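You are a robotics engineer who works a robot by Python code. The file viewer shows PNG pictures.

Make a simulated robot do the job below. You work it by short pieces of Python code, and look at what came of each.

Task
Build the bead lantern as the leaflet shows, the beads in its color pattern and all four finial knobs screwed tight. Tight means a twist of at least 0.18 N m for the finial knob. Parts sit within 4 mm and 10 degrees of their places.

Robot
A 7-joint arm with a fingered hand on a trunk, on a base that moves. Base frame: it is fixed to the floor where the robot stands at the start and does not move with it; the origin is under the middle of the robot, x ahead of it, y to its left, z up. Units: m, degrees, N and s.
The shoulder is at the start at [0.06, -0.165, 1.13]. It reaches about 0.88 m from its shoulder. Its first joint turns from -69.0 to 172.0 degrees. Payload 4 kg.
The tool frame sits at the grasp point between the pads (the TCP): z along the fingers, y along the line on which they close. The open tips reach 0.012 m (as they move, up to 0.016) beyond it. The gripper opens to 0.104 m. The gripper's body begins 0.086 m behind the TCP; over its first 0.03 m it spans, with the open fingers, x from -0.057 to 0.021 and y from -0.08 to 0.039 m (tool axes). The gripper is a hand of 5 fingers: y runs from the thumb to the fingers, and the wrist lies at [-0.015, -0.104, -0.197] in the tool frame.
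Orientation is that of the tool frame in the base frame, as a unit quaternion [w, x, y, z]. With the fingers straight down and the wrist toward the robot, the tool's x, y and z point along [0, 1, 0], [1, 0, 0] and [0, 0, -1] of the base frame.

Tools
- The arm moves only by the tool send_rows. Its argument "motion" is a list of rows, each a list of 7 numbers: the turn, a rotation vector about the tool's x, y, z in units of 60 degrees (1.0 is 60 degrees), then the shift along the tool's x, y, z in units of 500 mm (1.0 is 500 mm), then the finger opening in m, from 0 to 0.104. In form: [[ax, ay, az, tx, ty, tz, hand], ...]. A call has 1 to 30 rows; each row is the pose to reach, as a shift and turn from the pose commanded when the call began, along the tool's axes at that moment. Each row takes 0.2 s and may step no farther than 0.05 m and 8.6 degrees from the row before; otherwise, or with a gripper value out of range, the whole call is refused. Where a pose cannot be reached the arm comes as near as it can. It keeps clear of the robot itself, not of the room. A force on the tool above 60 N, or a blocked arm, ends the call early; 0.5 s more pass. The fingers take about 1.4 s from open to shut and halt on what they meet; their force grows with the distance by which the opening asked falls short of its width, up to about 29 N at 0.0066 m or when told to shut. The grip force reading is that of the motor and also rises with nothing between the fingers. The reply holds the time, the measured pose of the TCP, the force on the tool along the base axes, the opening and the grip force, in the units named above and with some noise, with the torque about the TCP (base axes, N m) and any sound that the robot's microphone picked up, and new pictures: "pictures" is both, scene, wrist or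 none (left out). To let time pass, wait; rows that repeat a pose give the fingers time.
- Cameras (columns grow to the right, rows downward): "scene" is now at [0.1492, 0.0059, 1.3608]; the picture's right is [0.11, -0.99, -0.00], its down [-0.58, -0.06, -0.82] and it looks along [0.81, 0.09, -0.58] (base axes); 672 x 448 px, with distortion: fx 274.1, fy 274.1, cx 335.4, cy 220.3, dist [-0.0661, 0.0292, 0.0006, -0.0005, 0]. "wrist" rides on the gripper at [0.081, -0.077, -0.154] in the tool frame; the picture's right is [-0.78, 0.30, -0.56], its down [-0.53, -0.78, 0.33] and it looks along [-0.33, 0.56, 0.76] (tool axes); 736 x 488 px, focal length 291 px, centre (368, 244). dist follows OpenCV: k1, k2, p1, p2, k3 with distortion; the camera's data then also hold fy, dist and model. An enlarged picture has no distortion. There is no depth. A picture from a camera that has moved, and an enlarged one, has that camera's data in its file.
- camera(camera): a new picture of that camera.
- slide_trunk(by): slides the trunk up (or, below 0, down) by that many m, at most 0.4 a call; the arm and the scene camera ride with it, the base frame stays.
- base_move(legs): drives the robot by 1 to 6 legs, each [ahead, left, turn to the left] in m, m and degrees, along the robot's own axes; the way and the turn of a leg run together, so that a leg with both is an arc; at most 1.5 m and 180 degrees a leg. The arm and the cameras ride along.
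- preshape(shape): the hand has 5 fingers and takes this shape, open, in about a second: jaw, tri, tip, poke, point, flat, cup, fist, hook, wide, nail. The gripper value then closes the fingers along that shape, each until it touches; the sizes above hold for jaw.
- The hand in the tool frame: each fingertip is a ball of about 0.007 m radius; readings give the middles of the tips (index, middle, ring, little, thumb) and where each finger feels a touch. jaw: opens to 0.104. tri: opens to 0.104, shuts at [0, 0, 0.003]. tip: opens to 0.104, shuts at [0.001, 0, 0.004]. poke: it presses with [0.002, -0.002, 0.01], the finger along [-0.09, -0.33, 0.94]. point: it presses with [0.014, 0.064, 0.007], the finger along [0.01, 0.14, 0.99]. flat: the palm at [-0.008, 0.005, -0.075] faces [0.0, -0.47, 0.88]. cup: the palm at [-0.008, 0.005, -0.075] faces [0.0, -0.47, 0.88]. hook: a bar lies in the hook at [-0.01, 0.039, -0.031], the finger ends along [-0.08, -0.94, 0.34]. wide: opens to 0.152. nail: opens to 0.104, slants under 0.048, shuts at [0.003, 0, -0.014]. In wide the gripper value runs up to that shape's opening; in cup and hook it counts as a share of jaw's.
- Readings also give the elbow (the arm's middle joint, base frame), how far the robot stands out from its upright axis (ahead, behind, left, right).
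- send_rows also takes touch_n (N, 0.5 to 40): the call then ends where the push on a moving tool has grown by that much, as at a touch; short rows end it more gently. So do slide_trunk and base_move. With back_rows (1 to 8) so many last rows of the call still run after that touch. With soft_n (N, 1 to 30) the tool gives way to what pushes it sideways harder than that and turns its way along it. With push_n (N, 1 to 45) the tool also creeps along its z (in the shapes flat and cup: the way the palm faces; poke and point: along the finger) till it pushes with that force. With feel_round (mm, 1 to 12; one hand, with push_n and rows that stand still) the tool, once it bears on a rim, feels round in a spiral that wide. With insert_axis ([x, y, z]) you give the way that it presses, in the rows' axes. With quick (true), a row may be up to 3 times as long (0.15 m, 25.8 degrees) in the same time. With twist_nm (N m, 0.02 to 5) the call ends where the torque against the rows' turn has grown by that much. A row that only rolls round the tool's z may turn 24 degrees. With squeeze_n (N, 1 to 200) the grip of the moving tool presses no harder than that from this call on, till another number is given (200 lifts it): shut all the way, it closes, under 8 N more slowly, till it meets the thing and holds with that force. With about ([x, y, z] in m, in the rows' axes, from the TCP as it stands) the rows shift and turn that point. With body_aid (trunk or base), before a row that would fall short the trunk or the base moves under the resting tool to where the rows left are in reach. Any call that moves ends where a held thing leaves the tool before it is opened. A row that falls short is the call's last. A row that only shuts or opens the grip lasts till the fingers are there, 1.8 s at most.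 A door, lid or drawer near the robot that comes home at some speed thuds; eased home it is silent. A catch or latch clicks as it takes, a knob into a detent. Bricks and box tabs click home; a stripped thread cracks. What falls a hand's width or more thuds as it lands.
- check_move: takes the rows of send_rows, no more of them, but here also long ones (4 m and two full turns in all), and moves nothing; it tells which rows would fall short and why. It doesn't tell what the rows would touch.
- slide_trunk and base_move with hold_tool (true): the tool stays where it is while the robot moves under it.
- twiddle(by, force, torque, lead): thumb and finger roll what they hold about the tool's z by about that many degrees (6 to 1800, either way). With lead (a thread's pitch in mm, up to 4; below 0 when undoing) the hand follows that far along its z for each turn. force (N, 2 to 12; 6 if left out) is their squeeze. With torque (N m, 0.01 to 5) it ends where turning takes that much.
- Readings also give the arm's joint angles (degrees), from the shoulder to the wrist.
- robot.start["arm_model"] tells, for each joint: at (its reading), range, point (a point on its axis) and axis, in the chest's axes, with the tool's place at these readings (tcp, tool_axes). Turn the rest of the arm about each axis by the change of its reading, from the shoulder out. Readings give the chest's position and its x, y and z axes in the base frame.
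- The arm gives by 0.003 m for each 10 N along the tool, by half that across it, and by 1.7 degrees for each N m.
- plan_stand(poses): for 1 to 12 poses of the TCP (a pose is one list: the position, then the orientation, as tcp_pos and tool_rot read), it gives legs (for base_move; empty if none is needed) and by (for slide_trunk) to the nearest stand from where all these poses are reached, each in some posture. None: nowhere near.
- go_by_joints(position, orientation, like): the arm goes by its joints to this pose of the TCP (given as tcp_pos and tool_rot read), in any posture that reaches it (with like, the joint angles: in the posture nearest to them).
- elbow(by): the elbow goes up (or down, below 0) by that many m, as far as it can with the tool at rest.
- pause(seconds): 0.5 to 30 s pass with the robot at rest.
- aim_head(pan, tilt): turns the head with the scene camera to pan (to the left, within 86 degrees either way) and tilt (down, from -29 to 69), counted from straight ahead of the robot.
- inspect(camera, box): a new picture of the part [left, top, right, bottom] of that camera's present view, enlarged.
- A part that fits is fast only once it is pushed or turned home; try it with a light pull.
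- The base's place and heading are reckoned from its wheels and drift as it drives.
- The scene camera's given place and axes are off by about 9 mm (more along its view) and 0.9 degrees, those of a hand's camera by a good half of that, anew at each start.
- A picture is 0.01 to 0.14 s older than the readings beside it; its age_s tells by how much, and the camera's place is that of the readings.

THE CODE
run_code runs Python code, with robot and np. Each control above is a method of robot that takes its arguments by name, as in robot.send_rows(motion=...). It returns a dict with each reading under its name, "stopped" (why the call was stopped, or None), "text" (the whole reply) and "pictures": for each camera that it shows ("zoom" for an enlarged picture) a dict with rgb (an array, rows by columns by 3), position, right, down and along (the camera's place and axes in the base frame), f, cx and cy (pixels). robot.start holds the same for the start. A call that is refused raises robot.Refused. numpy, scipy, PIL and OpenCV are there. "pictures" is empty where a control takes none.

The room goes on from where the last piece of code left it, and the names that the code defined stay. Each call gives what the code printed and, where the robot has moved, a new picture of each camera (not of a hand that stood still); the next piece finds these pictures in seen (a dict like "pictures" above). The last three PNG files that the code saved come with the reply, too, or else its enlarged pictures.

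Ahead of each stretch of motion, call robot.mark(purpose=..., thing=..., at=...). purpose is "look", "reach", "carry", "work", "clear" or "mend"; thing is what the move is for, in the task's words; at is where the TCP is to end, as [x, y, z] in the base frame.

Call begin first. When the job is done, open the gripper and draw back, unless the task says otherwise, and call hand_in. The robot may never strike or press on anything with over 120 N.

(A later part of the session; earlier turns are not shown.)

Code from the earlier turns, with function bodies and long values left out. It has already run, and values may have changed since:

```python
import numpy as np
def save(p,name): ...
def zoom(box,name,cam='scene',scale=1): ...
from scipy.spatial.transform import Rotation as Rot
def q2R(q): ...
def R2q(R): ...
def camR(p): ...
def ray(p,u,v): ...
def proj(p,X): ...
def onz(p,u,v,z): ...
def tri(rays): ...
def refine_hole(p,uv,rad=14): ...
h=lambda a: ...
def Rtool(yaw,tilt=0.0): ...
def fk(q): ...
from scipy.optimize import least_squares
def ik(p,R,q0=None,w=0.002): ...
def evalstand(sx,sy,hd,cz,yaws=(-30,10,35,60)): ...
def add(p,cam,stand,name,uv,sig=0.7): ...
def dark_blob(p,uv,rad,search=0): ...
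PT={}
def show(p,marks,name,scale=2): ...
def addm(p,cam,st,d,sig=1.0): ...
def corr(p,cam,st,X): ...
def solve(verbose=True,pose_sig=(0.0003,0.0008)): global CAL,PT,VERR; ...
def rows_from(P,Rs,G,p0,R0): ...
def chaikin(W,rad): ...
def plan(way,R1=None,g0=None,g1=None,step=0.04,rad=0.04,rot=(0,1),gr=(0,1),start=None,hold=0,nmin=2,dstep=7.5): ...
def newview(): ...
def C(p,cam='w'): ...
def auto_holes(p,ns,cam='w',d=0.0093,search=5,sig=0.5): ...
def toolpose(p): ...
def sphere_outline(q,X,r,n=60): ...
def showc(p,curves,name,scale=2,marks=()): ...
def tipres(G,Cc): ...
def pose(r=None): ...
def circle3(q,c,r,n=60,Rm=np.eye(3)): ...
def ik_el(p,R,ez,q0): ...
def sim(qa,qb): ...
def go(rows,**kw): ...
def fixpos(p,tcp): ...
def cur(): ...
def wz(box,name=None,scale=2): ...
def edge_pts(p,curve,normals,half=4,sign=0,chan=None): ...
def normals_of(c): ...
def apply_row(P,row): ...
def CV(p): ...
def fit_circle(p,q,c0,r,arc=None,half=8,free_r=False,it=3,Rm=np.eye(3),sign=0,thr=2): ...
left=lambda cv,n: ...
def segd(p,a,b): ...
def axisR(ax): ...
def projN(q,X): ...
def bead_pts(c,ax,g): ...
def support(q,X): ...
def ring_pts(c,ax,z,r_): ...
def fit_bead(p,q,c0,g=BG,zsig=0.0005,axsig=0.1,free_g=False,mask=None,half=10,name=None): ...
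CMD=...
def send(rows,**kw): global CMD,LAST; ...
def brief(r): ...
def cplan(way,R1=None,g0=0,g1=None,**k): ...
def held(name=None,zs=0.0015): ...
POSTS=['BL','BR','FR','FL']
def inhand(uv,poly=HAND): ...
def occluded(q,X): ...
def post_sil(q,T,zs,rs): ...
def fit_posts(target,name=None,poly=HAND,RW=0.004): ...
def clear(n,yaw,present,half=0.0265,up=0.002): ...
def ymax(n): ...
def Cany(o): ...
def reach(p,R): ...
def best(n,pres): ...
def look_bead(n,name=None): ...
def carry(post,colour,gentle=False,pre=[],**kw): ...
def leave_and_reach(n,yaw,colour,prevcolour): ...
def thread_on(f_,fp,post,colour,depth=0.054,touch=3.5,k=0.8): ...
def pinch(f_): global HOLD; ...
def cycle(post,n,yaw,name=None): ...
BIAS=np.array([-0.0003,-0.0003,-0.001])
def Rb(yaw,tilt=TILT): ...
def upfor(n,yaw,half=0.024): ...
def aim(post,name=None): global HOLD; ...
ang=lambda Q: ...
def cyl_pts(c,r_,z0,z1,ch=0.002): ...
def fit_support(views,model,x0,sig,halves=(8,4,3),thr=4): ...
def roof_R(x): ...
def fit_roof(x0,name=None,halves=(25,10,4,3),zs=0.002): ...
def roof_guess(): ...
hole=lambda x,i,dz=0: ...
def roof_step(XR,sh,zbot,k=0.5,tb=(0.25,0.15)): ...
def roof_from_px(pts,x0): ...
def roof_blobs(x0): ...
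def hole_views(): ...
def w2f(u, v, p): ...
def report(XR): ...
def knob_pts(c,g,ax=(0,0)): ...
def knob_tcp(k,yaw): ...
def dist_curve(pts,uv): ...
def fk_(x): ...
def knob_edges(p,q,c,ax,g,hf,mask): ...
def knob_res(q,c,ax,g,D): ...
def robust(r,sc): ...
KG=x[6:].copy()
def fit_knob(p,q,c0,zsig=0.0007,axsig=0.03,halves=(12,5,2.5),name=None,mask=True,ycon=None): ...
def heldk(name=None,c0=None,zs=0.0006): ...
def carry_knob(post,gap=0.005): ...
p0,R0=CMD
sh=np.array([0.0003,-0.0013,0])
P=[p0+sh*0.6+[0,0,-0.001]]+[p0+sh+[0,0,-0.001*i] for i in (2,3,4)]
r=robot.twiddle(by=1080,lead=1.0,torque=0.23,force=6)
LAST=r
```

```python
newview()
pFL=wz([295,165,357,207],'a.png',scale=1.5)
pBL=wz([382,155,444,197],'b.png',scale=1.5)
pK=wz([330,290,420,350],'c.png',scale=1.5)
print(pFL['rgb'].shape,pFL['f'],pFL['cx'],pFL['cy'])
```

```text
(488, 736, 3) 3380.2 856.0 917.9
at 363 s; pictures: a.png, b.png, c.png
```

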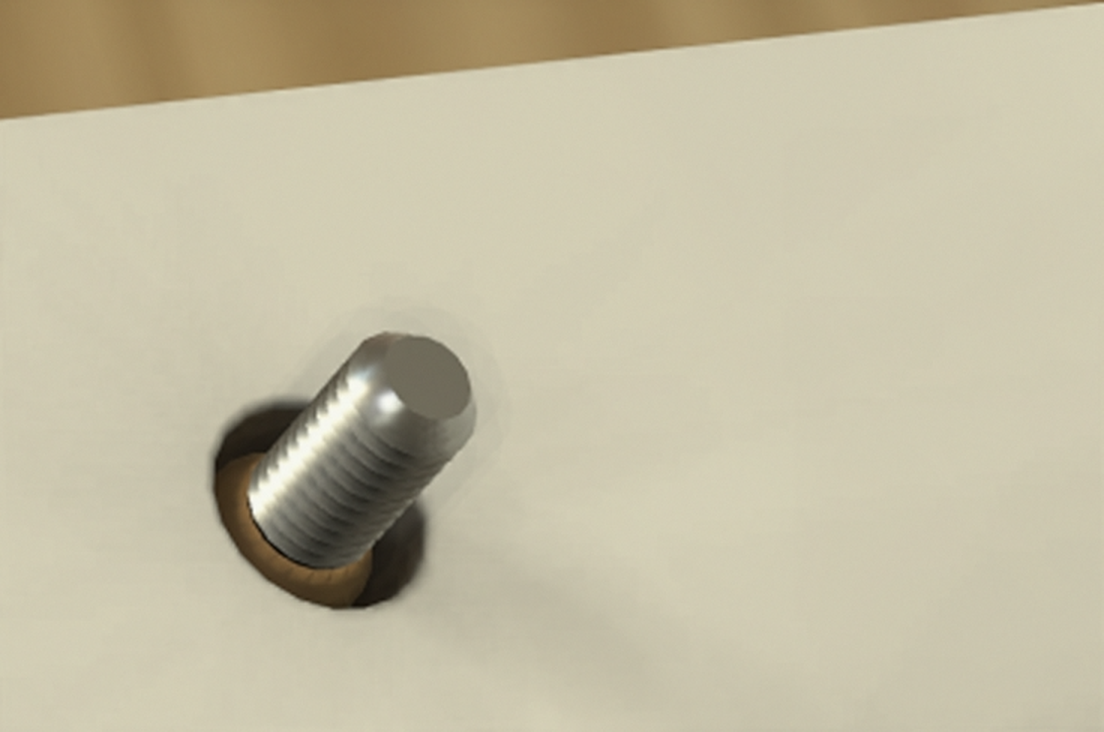

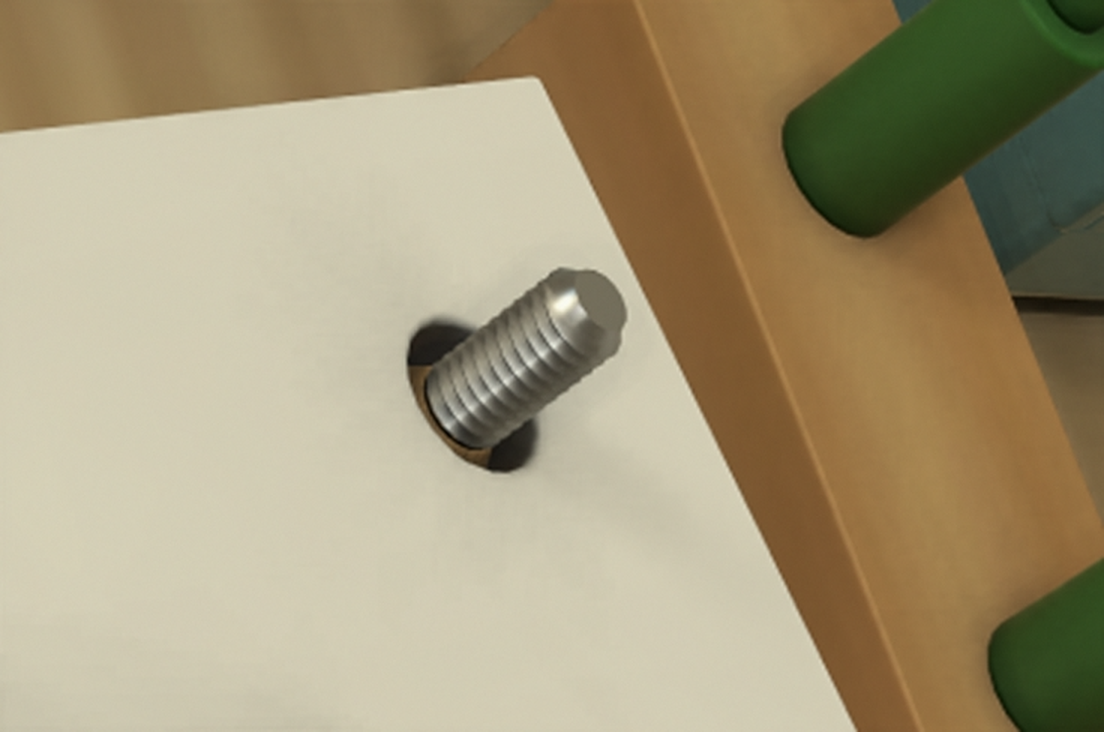

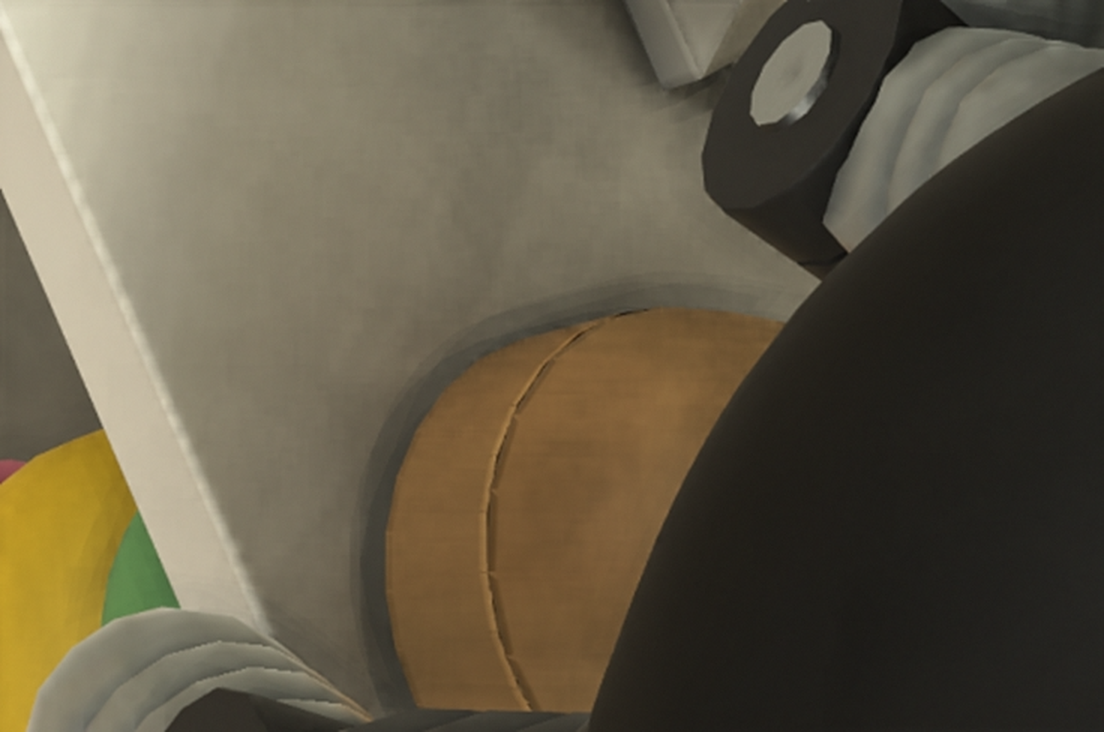

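```python
PT0={k:PT['t'+k].copy() for k in POSTS}
a=onz(C(pFL),428/1.5,377/1.5,0.9498); b=onz(C(pBL),600/1.5,300/1.5,0.9498)
print(a,b,np.linalg.norm(a-b),np.linalg.norm(PT0['FL']-PT0['BL']))
def rigid(obs):
    ks=list(obs); A=np.array([PT0[k][:2] for k in ks]); B=np.array([obs[k][:2] for k in ks])
    ca,cb=A.mean(0),B.mean(0); H=(A-ca).T@(B-cb); th=np.arctan2(H[0,1]-H[1,0],H[0,0]+H[1,1])
    R2=np.array([[np.cos(th),-np.sin(th)],[np.sin(th),np.cos(th)]])
    out={k:np.r_[R2@(PT0[k][:2]-ca)+cb,0.9498] for k in POSTS}
    cen=np.mean([out[k] for k in POSTS],0)-np.mean([PT0[k] for k in POSTS],0)
    print('lantern turned',np.degrees(th).round(2),'centre shift mm',(cen[:2]*1e3).round(1))
    return out
NP=rigid({'FL':a,'BL':b}); print(NP)
q=C(pK)
# hand-picked points on the knob's lower outline and on its ring
low=np.array([[386,560],[392,490],[420,420],[470,368],[398,650],[412,700]])/1.5
ring=np.array([[485,550],[492,470],[515,410],[560,352],[610,320],[492,620],[522,700]])/1.5
print(KG)
def res(x):
    c=np.array(x); P1=projN(q,ring_pts(c,np.zeros(2),KG[2],KG[0])); 
    th=np.linspace(0,2*np.pi,2000)
    R1=projN(q,np.c_[c[0]+KG[0]*np.cos(th),c[1]+KG[0]*np.sin(th),np.full(2000,c[2]+KG[2])])
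    R0_=projN(q,np.c_[c[0]+KG[0]*np.cos(th),c[1]+KG[0]*np.sin(th),np.full(2000,c[2])])
    return np.r_[[np.linalg.norm(R1-u,axis=1).min() for u in ring],[np.linalg.norm(R0_-u,axis=1).min() for u in low]]
for z0 in np.arange(0.938,0.946,0.001):
    s=least_squares(lambda y:res([y[0],y[1],z0]),NP['FR'][:2],x_scale=1e-3,diff_step=1e-4); print(z0.round(4),s.x.round(4),((s.x-NP['FR'][:2])*1e3).round(1),s.cost)
```

```text
[0.53189013 0.2750944  0.9498    ] [0.64224617 0.31232458 0.9498    ] 0.1164669100180668 0.11579940475908376
lantern turned 8.26 centre shift mm [ -0.4 -10.1]
{'BL': array([0.64192992, 0.31221789, 0.9498    ]), 'BR': array([0.67895619, 0.20243872, 0.9498    ]), 'FR': array([0.56915824, 0.16543413, 0.9498    ]), 'FL': array([0.53220638, 0.27520109, 0.9498    ])}
[0.01381016 0.02415697 0.01075036 0.00398066]
0.938 [0.5705 0.1646] [ 1.3 -0.8] 27.264191499645264
0.939 [0.5698 0.1646] [ 0.6 -0.9] 30.66018064377213
0.94 [0.5691 0.1645] [-0.  -0.9] 34.667366367876575
0.941 [0.5684 0.1645] [-0.7 -1. ] 39.53044827687479
0.942 [0.5678 0.1644] [-1.4 -1. ] 44.98226687508536
0.943 [0.5671 0.1644] [-2.1 -1. ] 51.31059011780542
0.944 [0.5664 0.1644] [-2.8 -1.1] 58.39459046443711
0.945 [0.5657 0.1643] [-3.4 -1.1] 66.13816266550027
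0.946 [0.565  0.1643] [-4.1 -1.2] 74.69885554694352
at 363 s; pictures: none, as the robot has not moved
```

```python
t,R=cur(); CMD=(t-BIAS,R)
for k in ['FR','BR','FL','BL']:
    tg=NP[k].copy(); tg[2]=0.952
    for name,ys in (('ccw',np.arange(50,200,10)),('cw',np.arange(50,-130,-10))):
        P=[CMD[0]+[0,0,0.05],np.r_[tg[:2],1.005],tg]+[tg]*len(ys); Rs=[R,R,R]+[Rtool(y) for y in ys]
        c=robot.check_move(motion=rows_from(P,Rs,[0.04]*len(P),*CMD))
        print(k,name,list(ys[[0,-1]]),c['text'][:420].replace('\n',' | '))
```

```text
FR ccw [np.int64(50), np.int64(190)] every row is in reach | fingertips at the last pose, as now bent (base frame): [[0.54, 0.161, 0.947], [0.571, 0.174, 0.999], [0.571, 0.192, 1.007], [0.57, 0.204, 1.013], [0.598, 0.171, 0.948]]
FR cw [np.int64(50), np.int64(-120)] would fall short: row 21 (row 21: joint 3, 7 at its end (1 is at the shoulder); short by 0.001 m and 4.0 degrees; another posture of the arm reaches the last pose; with body_aid the robot looks for a place from which the rows are in reach) | fingertips at the last pose, as now bent (base frame): [[0.554, 0.14, 0.947], [0.564, 0.173, 0.999], [0.551, 0.184, 1.007], [0.541, 0.191, 1.013], [0.584, 0.191, 0.948]]
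BR ccw [np.int64(50), np.int64(190)] every row is in reach | fingertips at the last pose, as now bent (base frame): [[0.65, 0.197, 0.946], [0.681, 0.211, 0.998], [0.681, 0.228, 1.006], [0.68, 0.24, 1.012], [0.708, 0.207, 0.947]]
BR cw [np.int64(50), np.int64(-120)] every row is in reach | fingertips at the last pose, as now bent (base frame): [[0.664, 0.177, 0.946], [0.674, 0.21, 0.998], [0.66, 0.221, 1.006], [0.651, 0.228, 1.012], [0.693, 0.228, 0.947]]
FL ccw [np.int64(50), np.int64(190)] every row is in reach | fingertips at the last pose, as now bent (base frame): [[0.503, 0.271, 0.947], [0.535, 0.284, 0.998], [0.535, 0.302, 1.006], [0.534, 0.314, 1.012], [0.561, 0.281, 0.947]]
FL cw [np.int64(50), np.int64(-120)] would fall short: row 21 (row 21: joint 3, 7 at its end (1 is at the shoulder); short by 0.001 m and 4.0 degrees; another posture of the arm reaches the last pose; with body_aid the robot looks for a place from which the rows are in reach) | fingertips at the last pose, as now bent (base frame): [[0.517, 0.25, 0.947], [0.527, 0.283, 0.998], [0.514, 0.294, 1.006], [0.504, 0.301, 1.012], [0.547, 0.301, 0.947]]
BL ccw [np.int64(50), np.int64(190)] every row is in reach | fingertips at the last pose, as now bent (base frame): [[0.613, 0.307, 0.946], [0.644, 0.321, 0.998], [0.645, 0.338, 1.006], [0.644, 0.35, 1.012], [0.671, 0.317, 0.947]]
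BL cw [np.int64(50), np.int64(-120)] every row is in reach | fingertips at the last pose, as now bent (base frame): [[0.627, 0.287, 0.946], [0.637, 0.32, 0.998], [0.624, 0.331, 1.006], [0.614, 0.338, 1.012], [0.657, 0.338, 0.947]]
at 363 s; pictures: scene, wrist
```

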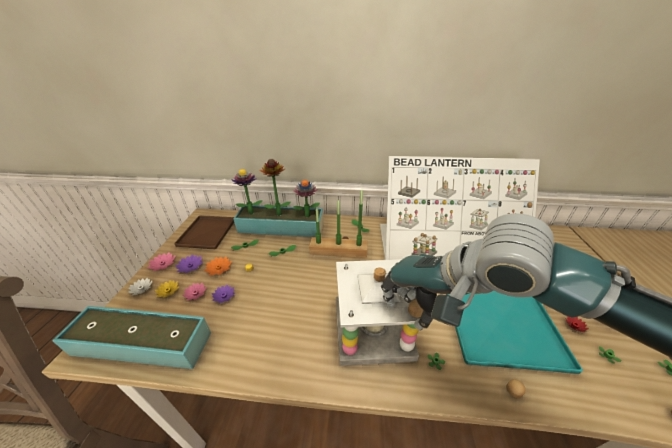

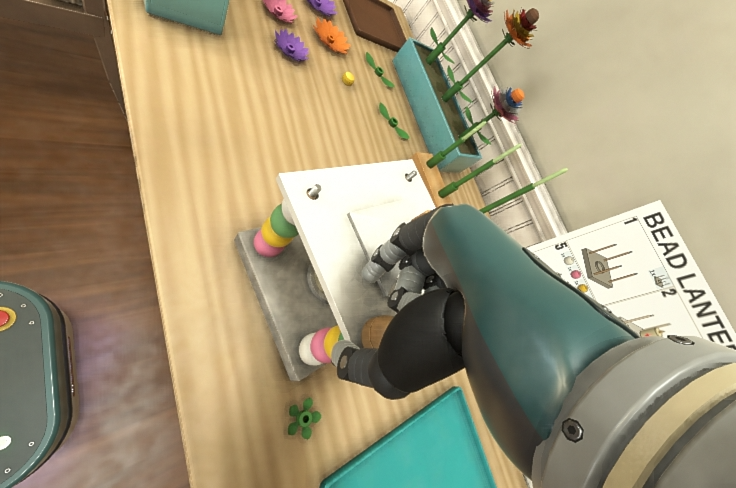

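```python
print(robot.start['arm_model'])
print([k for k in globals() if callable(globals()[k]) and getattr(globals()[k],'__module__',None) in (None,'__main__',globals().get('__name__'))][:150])
# scale-consistent tip fit
for zz in (0.9498,0.9505,0.951,0.9515):
    a=onz(C(pFL),428/1.5,377/1.5,zz); b=onz(C(pBL),600/1.5,300/1.5,zz); print(zz,np.linalg.norm(a-b).round(5)); N_=rigid({'FL':a,'BL':b}); print(N_['FR'])
zs=zoom([385,290,430,320],'s1.png',scale=2)
zl=zoom([330,255,375,325],'s2.png',scale=2)
```

```text
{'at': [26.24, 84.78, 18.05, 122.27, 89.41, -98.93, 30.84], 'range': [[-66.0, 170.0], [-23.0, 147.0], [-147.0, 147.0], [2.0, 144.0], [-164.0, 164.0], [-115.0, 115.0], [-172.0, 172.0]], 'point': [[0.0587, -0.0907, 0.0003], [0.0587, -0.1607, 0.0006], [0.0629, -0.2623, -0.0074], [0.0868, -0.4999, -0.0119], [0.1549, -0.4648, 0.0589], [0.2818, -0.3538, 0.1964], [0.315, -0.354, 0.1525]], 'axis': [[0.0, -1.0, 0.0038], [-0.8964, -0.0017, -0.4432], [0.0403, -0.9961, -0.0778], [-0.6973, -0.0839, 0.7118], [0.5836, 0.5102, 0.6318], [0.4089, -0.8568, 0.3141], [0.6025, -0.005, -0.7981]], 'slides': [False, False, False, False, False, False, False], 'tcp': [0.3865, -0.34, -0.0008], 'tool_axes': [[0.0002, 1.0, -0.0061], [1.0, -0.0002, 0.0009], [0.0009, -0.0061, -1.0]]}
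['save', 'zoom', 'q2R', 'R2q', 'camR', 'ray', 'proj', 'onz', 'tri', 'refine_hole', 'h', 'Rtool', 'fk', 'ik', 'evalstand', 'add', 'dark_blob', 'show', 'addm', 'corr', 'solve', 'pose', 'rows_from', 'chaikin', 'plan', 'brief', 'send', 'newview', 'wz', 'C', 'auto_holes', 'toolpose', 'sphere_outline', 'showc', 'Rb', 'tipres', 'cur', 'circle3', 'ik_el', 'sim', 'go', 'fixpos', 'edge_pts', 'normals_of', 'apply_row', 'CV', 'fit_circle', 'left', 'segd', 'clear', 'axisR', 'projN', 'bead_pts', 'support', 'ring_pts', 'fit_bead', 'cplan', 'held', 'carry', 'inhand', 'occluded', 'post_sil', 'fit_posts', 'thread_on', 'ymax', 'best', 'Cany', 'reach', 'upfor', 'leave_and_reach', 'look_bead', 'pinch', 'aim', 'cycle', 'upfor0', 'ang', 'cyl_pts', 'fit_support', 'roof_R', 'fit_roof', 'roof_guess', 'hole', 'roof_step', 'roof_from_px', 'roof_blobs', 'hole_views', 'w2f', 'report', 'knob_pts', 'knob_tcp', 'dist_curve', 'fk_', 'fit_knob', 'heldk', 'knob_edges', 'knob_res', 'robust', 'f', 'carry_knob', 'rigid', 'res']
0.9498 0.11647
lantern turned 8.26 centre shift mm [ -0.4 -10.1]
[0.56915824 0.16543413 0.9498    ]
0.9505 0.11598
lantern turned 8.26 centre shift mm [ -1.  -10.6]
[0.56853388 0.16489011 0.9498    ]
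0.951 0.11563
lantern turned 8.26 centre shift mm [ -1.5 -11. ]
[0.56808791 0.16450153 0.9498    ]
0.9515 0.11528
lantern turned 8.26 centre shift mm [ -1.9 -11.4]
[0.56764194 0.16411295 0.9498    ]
at 363 s; pictures: s1.png, s2.png
```

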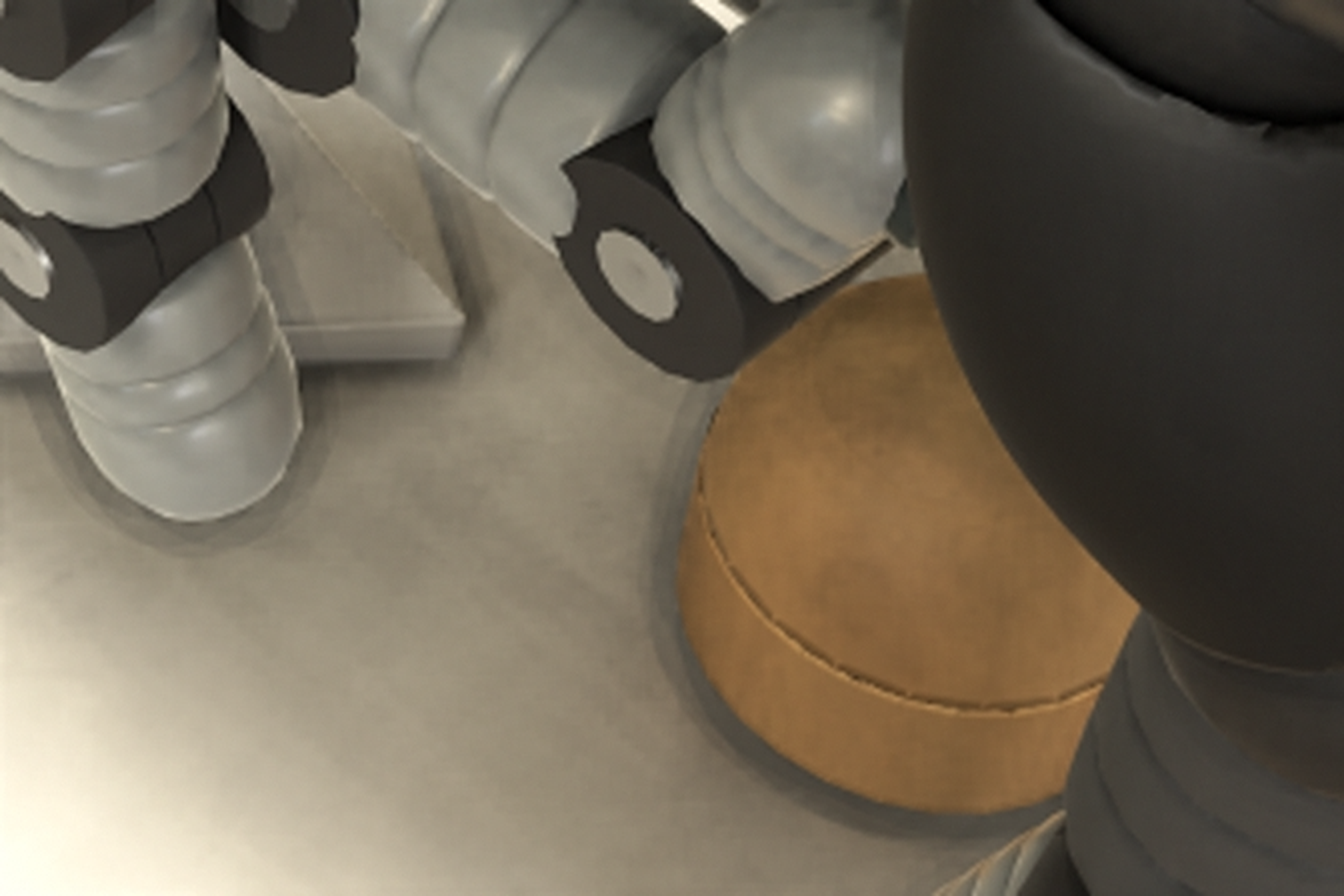

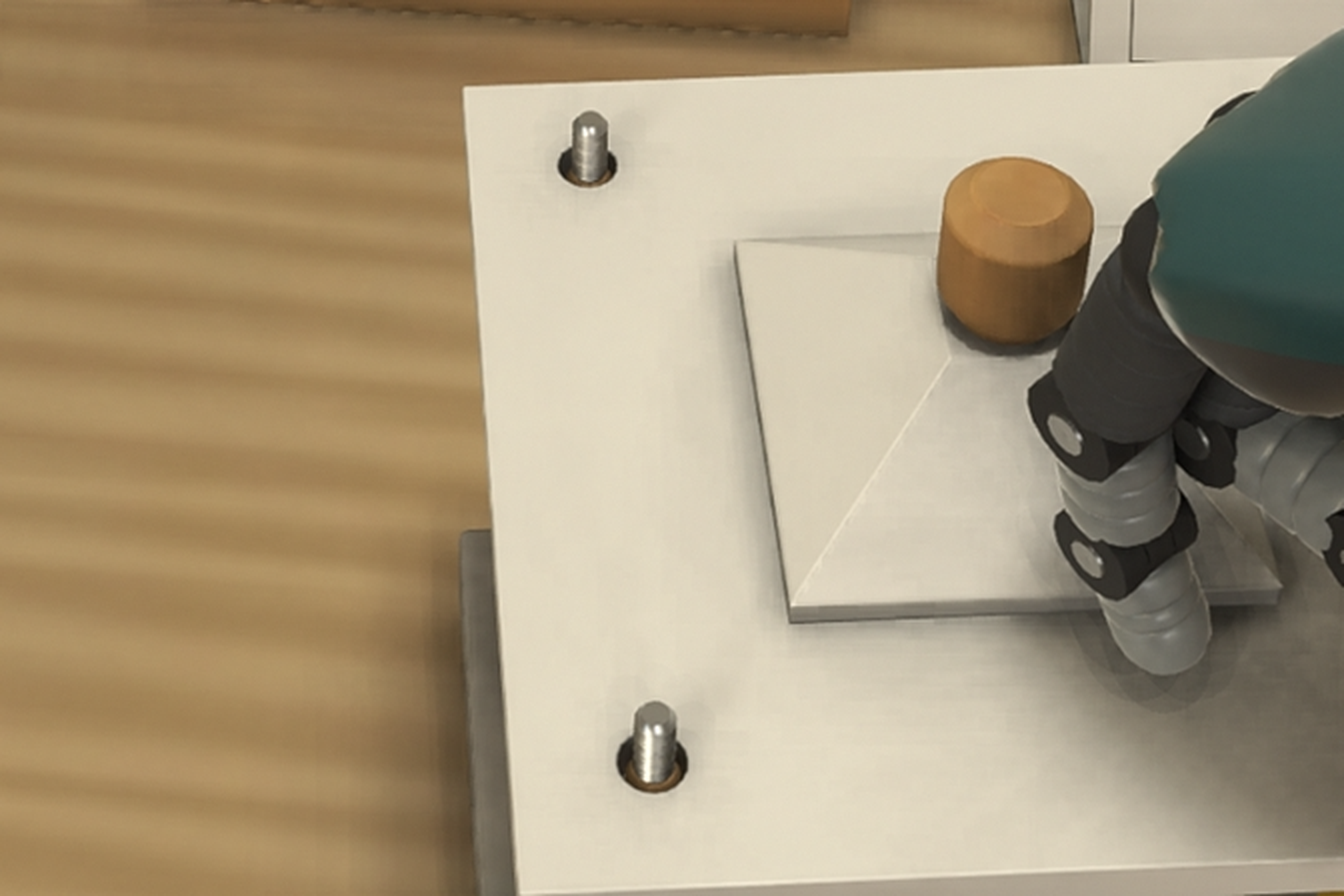

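```python
import re,ast
def sync(n=14,seed=0):
    global CMD
    rng=np.random.default_rng(seed); F=np.array(LAST['fingertips']); A=[];B=[]
    for i in range(n):
        d=rng.uniform(-0.25,0.25,3); d[2]=-abs(d[2])
        tx=robot.check_move(motion=[[0,0,0]+[float(v) for v in d/0.5]+[0.04]])['text']
        m=re.search(r'\(base frame\): (\[\[.*\]\])',tx); W=np.array(ast.literal_eval(m.group(1)))
        A.append((F+d)[[0,4]]); B.append(W[[0,4]])
    A=np.concatenate(A); B=np.concatenate(B); ca,cb=A.mean(0),B.mean(0)
    Rr,_=Rot.align_vectors(B-cb,A-ca); R=Rr.as_matrix(); p=cb-R@ca
    print('sync rms mm',(np.sqrt(np.mean((A@R.T+p-B)**2))*1e3).round(2),'p',p.round(4),'z',R[:,2].round(4),'yaw',np.degrees(np.arctan2(R[1,1],R[0,1])).round(2))
    CMD=(p,R); return CMD
sync(); sync(seed=1); print(cur()[0])
```

```text
sync rms mm 0.58 p [0.5499 0.1845 0.9552] z [ 1.8e-03  8.0e-04 -1.0e+00] yaw 57.85
sync rms mm 0.52 p [0.5498 0.1847 0.9552] z [ 0.0011  0.0019 -1.    ] yaw 57.85
[0.54993957 0.18410973 0.95514777]
at 363 s; pictures: scene, wrist
```

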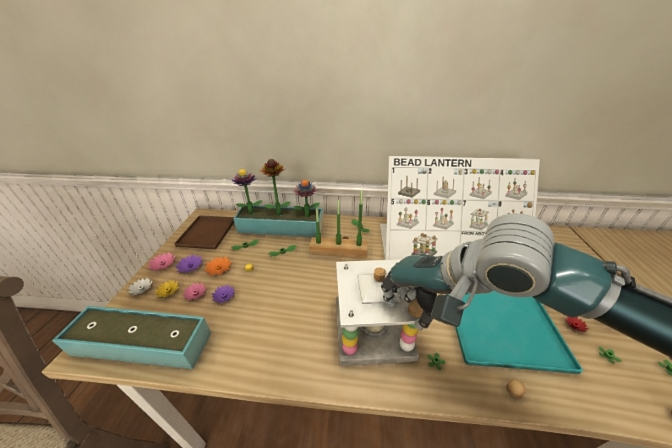

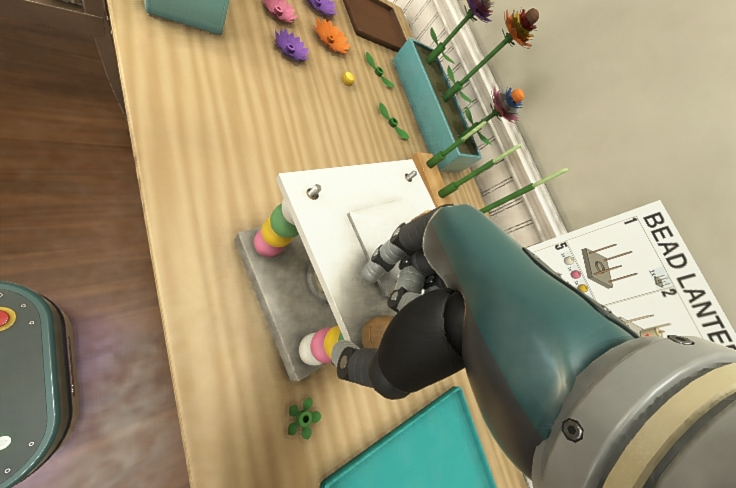

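```python
CMD=(np.array([0.54985,0.1846,0.9552]),Rtool(57.85))
KF=np.array([0.5688,0.1648,0.940])
tg=np.r_[KF[:2],1.002]-BIAS
robot.mark(purpose='mend',thing='finial knob',at=[float(v) for v in tg])
r=go(cplan([CMD[0]+[0,0,0.032],tg],Rtool(100),0.0454,0.06,rad=0.012,rot=(0.35,1),gr=(0.5,1),step=0.02))
r=robot.preshape(shape='tri'); LAST=r; print(r['text'])
```

```text
t 365.4 pos [0.5697 0.1638 1.0018] yaw 100.3 F [-0.2, 0.5, 0.2] M [-0.02, -0.03, 0.04] w 0.058 gf 0.0 stop None
   meas-cmd [ 0.6 -1.3 -1.2] [ 0.16 -0.03  0.33]
   q [78.3, 52.4, -60.8, 105.7, 110.9, -81.4, -37.0] elbow [0.4369, -0.1862, 1.0869]
clock: 366.3
tcp_pos: [0.57, 0.1644, 1.0016]
tool_rot: [0.001, -0.089, 0.996, 0.002]
ft_force: [-0.4, 0.2, 0.0]
moment: [-0.02, 0.01, -0.01]
grip_width: 0.0954
gripper_force: 0.1
shape: tri
fingertips: [[0.0073, 0.0576, 0.0022], [-0.0091, 0.0559, 0.0034], [-0.0253, -0.0068, -0.0565], [-0.0368, -0.0077, -0.0623], [0.0007, -0.0586, 0.0033]]
joint angles: [78.3, 52.4, -60.9, 105.7, 110.9, -81.4, -36.9]
elbow: [0.435, -0.1852, 1.0888]
trunk travel left (down, up): [-0.617, 0.293]
robot x, y, heading: [0.0885, 0.1828, 9.6]
stands out: [0.537, 0.24, 0.24, 0.505]
chest position: [0.0927, 0.1837, 1.1219]
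chest axes: [[0.9859, 0.1676, -0.0025], [-0.1676, 0.9859, 0.0028], [0.0029, -0.0023, 1.0]]
head pan, tilt: [6.5, 35.4]
at 367 s; pictures: scene, wrist
```

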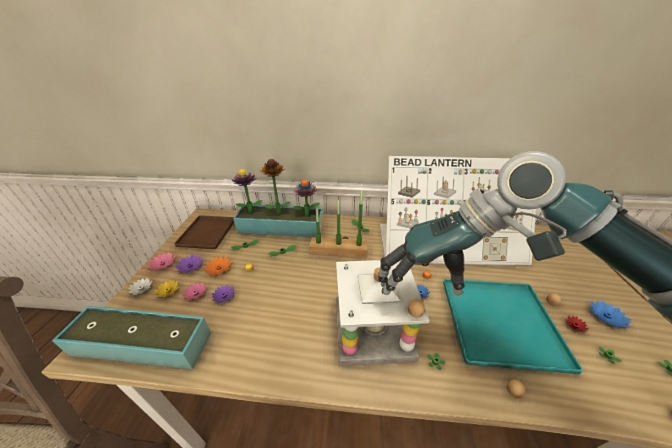

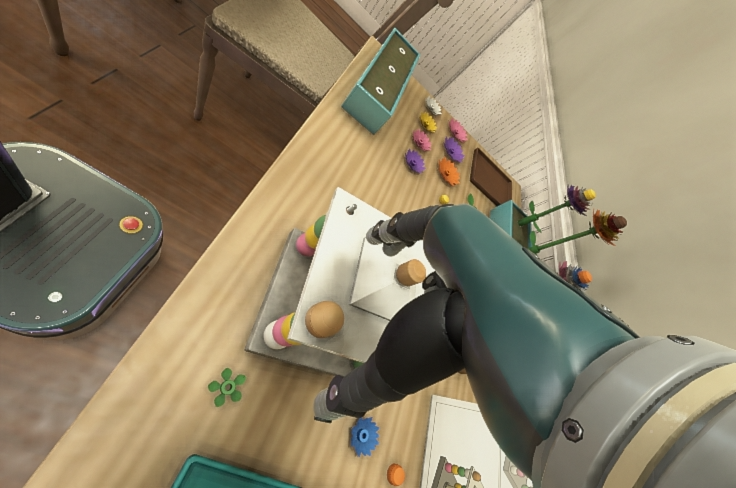

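```python
newview(); p=wz([275,285,375,355]); q=C(p)
for z0 in (0.9385,0.940,0.9415):
    f_=fit_knob(p,q,np.r_[KF[:2],z0],zsig=0.0001,mask=False,name='a.png'); print(z0,f_['c'].round(4),np.degrees(f_['ax']).round(1),f_['n'])
f_=fit_knob(p,q,KF,zsig=0.003,mask=False,name='a.png'); print(f_['c'].round(4),np.degrees(f_['ax']).round(1),f_['n'])
pFL2=wz([320,190,382,232],'b.png',scale=1.5)
zs=zoom([395,290,440,320],'s1.png',scale=2)
```

```text
0.9385 [0.5695 0.1648 0.9386] [ 0.  -0.1] (38, 26)
0.94 [0.5691 0.1643 0.94  ] [-0.1 -0.2] (61, 26)
0.9415 [0.5687 0.1638 0.9414] [-0.2 -0.2] (52, 26)
[0.5691 0.1643 0.9402] [-0.2 -0.2] (64, 26)
at 372 s; pictures: a.png, b.png, s1.png
```

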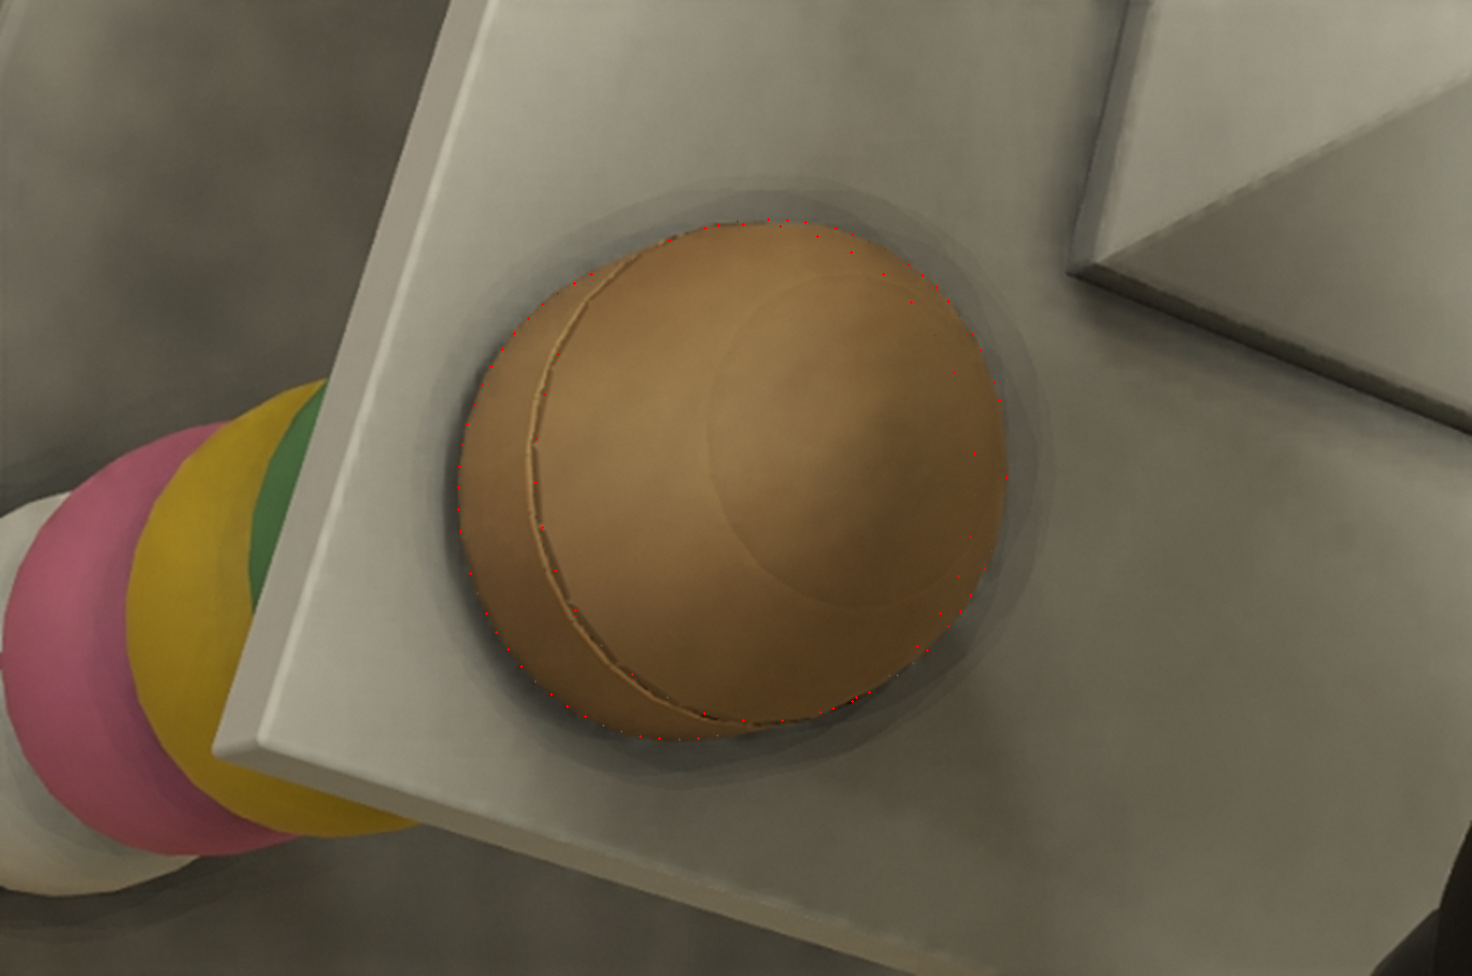

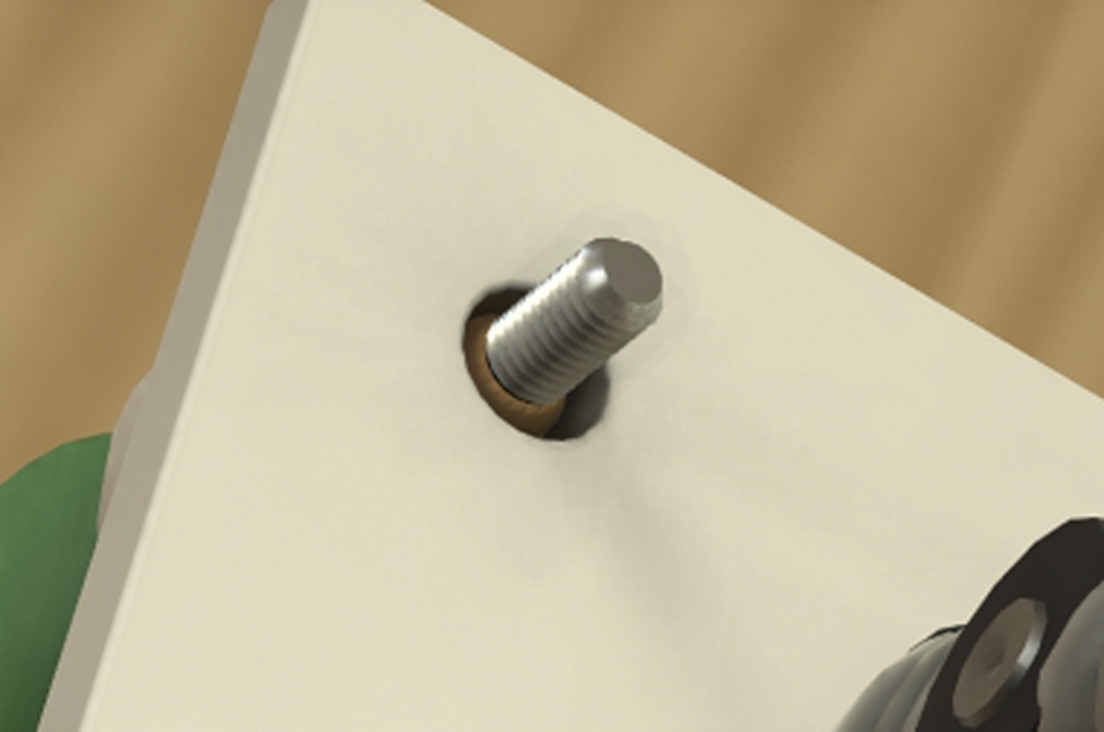

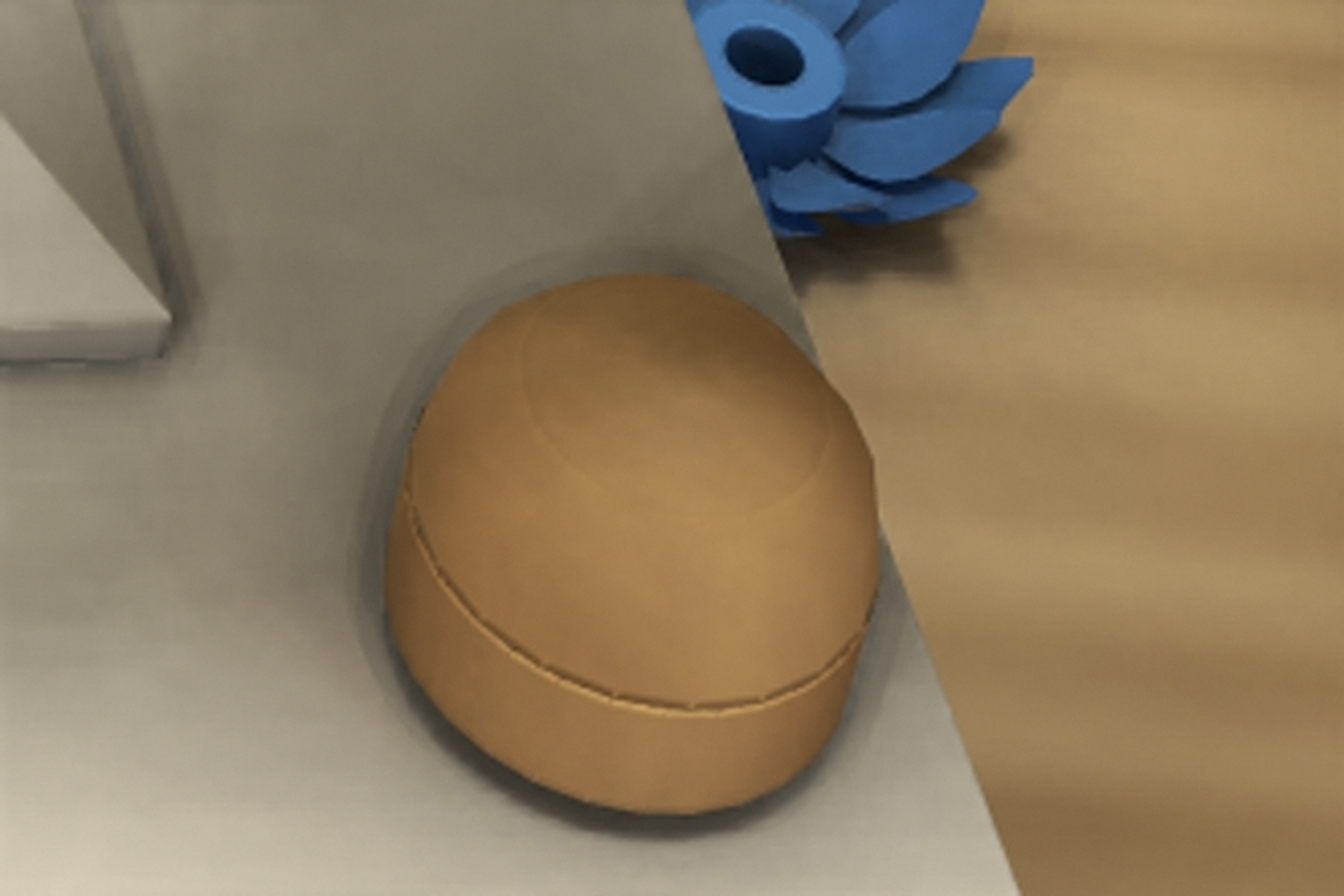

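```python
KF=np.array([0.5690,0.1645,0.9402]); TRI=np.array([-0.0008,0.0002,0.0135])
Y0=100; Rp=Rtool(Y0); tg=KF-Rp@TRI-np.array([0.0003,-0.0006,-0.001])
robot.mark(purpose='reach',thing='finial knob',at=[float(v) for v in tg])
rows=cplan([tg],Rp,0.095,0.04,step=0.014,gr=(0,0.45))
print(len(rows),np.round([w[6] for w in rows],3),np.round([w[5]*0.5 for w in rows],3))
rows=[rows[0][:6]+[0.04]]+[w[:6]+[0.04] for w in rows[1:]]
# let the fingers come in before the tips get near the roof
p0,R0=CMD; zs_=[0.002,0.006,0.012,0.02,0.029,0.037,0.043,0.0465]; L=p0[2]-tg[2]
P=[p0+(tg-p0)*min(1,z/L) for z in zs_]+[tg]
rows=rows_from(P,[Rp]*len(P),[0.08,0.065,0.05,0.04,0.04,0.04,0.04,0.04,0.04],p0,R0)
r=go(rows+[rows[-1][:6]+[0.0]],squeeze_n=8)
print(r['fingertips'])
f_=heldk('hk.png',zs=0.001)
```

```text
6 [0.084 0.062 0.04  0.04  0.04  0.04 ] [0.004 0.013 0.024 0.035 0.044 0.048]
t 377.0 pos [0.5673 0.1648 0.9553] yaw 100.2 F [-0.4, 0.4, 0.1] M [0.0, 0.02, 0.03] w 0.0216 gf 5.5 stop None
   > touch: [[0.0051, 0.0121, 0.0047], [-0.0055, 0.0133, 0.0039], -, -, [0.0, -0.0139, 0.0025]]
   meas-cmd [-0.6  0.   0.6] [ 0.22 -0.08  0.18]
   q [72.7, 53.7, -62.2, 107.6, 107.4, -77.0, -39.3] elbow [0.4253, -0.1893, 1.066]
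[[0.0099, 0.0167, 0.0036], [-0.0089, 0.0178, 0.0037], [-0.0252, -0.0076, -0.0603], [-0.0362, -0.0082, -0.0659], [0.0, -0.0194, 0.0037]]
   knob [0.5692 0.1652 0.9409] in hand [-1.9  0.1 14.4] tilt [-0.1 -1.2] (38, 16)
at 377 s; pictures: scene, wrist, hk.png
```

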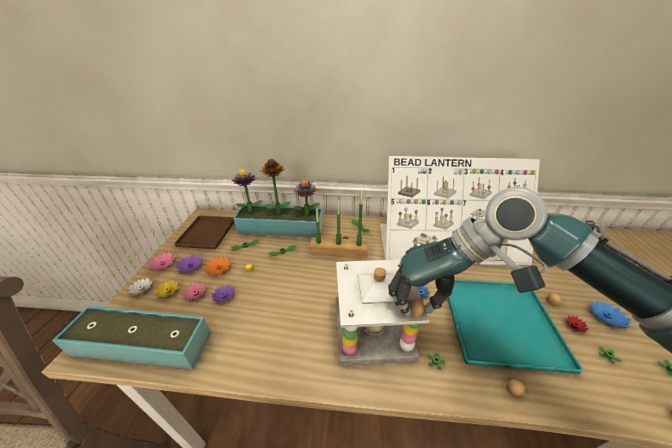

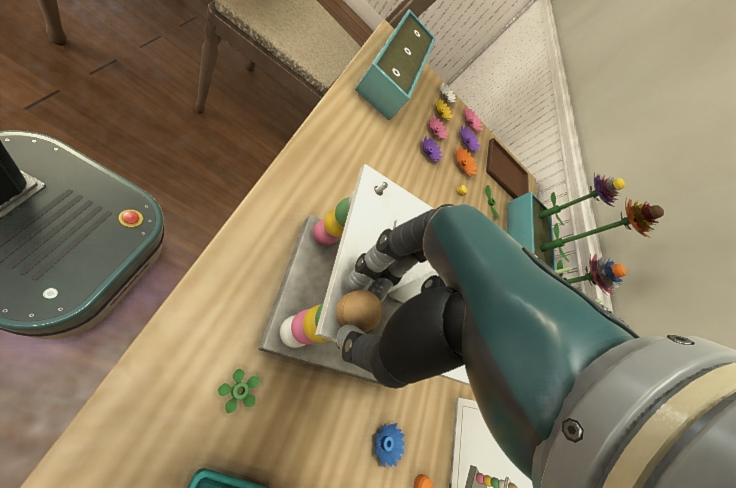

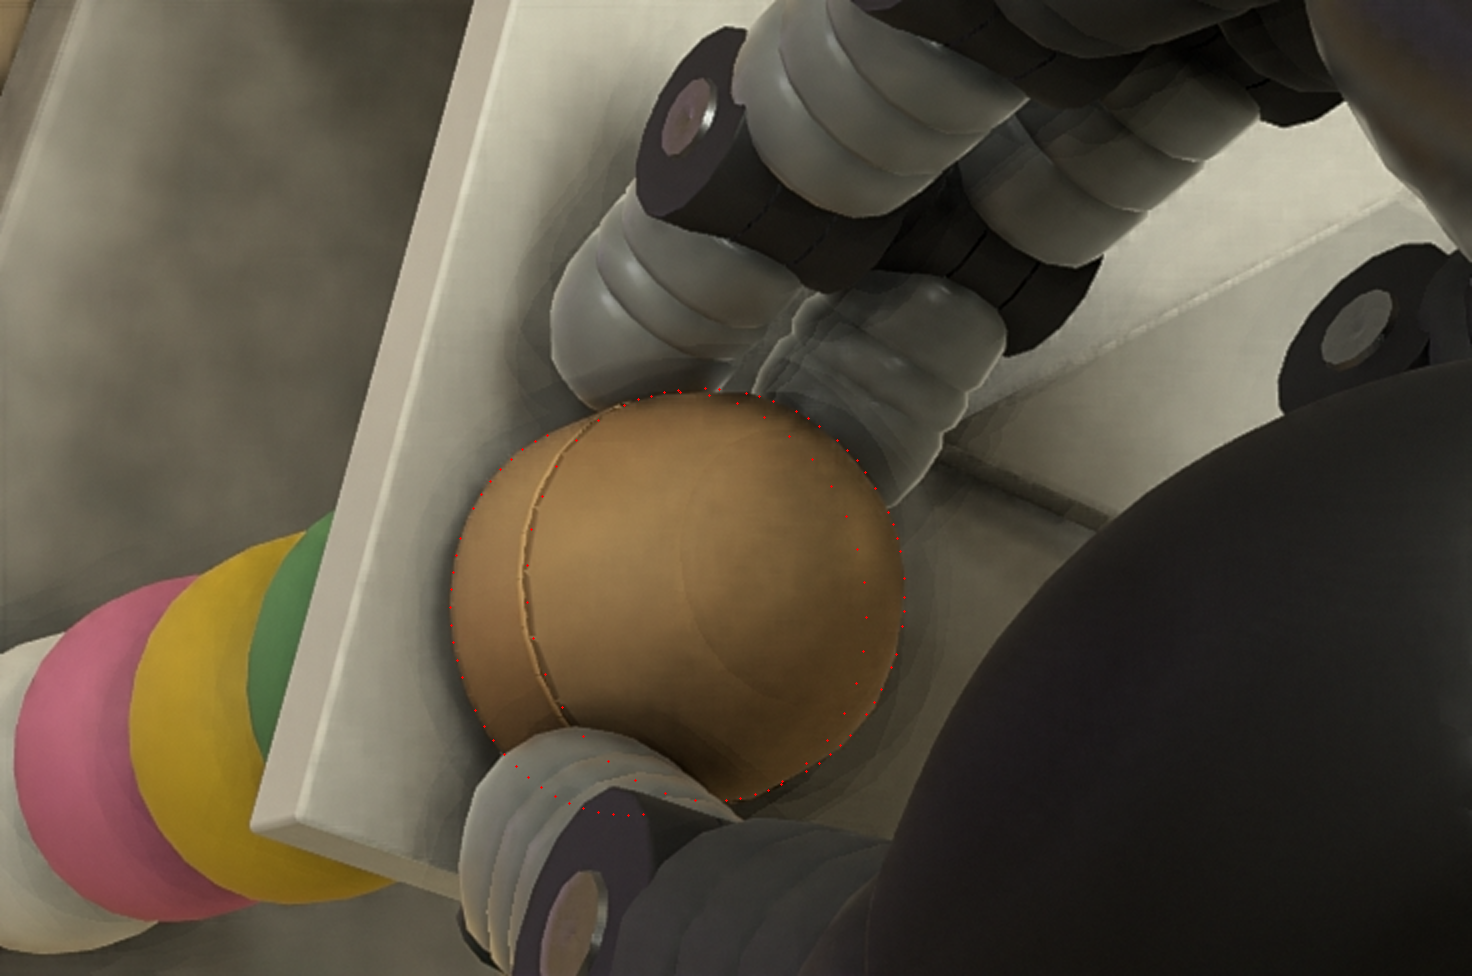

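```python
def ease(total,vmax=20):
    for n in range(2,30):
        v=np.minimum(1,np.minimum(np.arange(1,n+1),np.arange(n,0,-1))/2.2); 
        if abs(total)*v.max()/v.sum()<=vmax: break
    return total*np.cumsum(v)/v.sum()
def yaw_of(R): return np.degrees(np.arctan2(R[1,1],R[0,1]))
def arc(ax,y0,y1,off,vmax=20,dz=0.0,ax1=None):
    # TCP poses that keep the point `off` (tool frame) on the vertical axis ax
    ys=y0+ease(y1-y0,vmax); u=(ys-y0)/(y1-y0); ax1=ax if ax1 is None else ax1
    Rs=[Rtool(y) for y in ys]
    return [ax+(ax1-ax)*s+[0,0,dz*s]-R@off for s,R in zip(u,Rs)],Rs
OFF=np.array([-0.0017,0.0,0.0135]); AX=CMD[0]+CMD[1]@OFF
P,Rs=arc(AX,100,-20,OFF,vmax=18,dz=-0.0005)
robot.mark(purpose='work',thing='finial knob',at=[float(v) for v in P[-1]])
try:
    r=go(rows_from(P,Rs,[0.0]*len(P),*CMD),twist_nm=0.12)
    print(r['fingertips']); f_=heldk('hk.png',zs=0.001)
    z=zoom([310,230,470,380],'s1.png')
except robot.Refused as e: print('refused',e)
```

```text
t 379.2 pos [0.5709 0.1664 0.9544] yaw -19.9 F [-1.8, 1.7, 0.3] M [0.01, 0.02, 0.11] w 0.0207 gf 8.0 stop None
   > touch: [[0.0067, 0.0113, 0.0042], [-0.0069, 0.0123, 0.0026], -, -, [-0.0009, -0.0153, 0.0028]]
   meas-cmd [ 0.7 -0.3  0.2] [ 0.26 -0.3   0.1 ]
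   q [85.4, 41.6, -80.5, 127.9, 55.3, -110.9, 106.8] elbow [0.4736, -0.1287, 1.1111]
[[0.0091, 0.0139, 0.0045], [-0.0087, 0.0168, 0.003], [-0.0249, -0.0046, -0.065], [-0.037, -0.0049, -0.0703], [-0.0006, -0.0206, 0.0023]]
   knob [0.5698 0.1638 0.9403] in hand [-2.9 -0.3 14. ] tilt [-0.8  0.3] (33, 10)
at 379 s; pictures: scene, wrist, hk.png, s1.png
```

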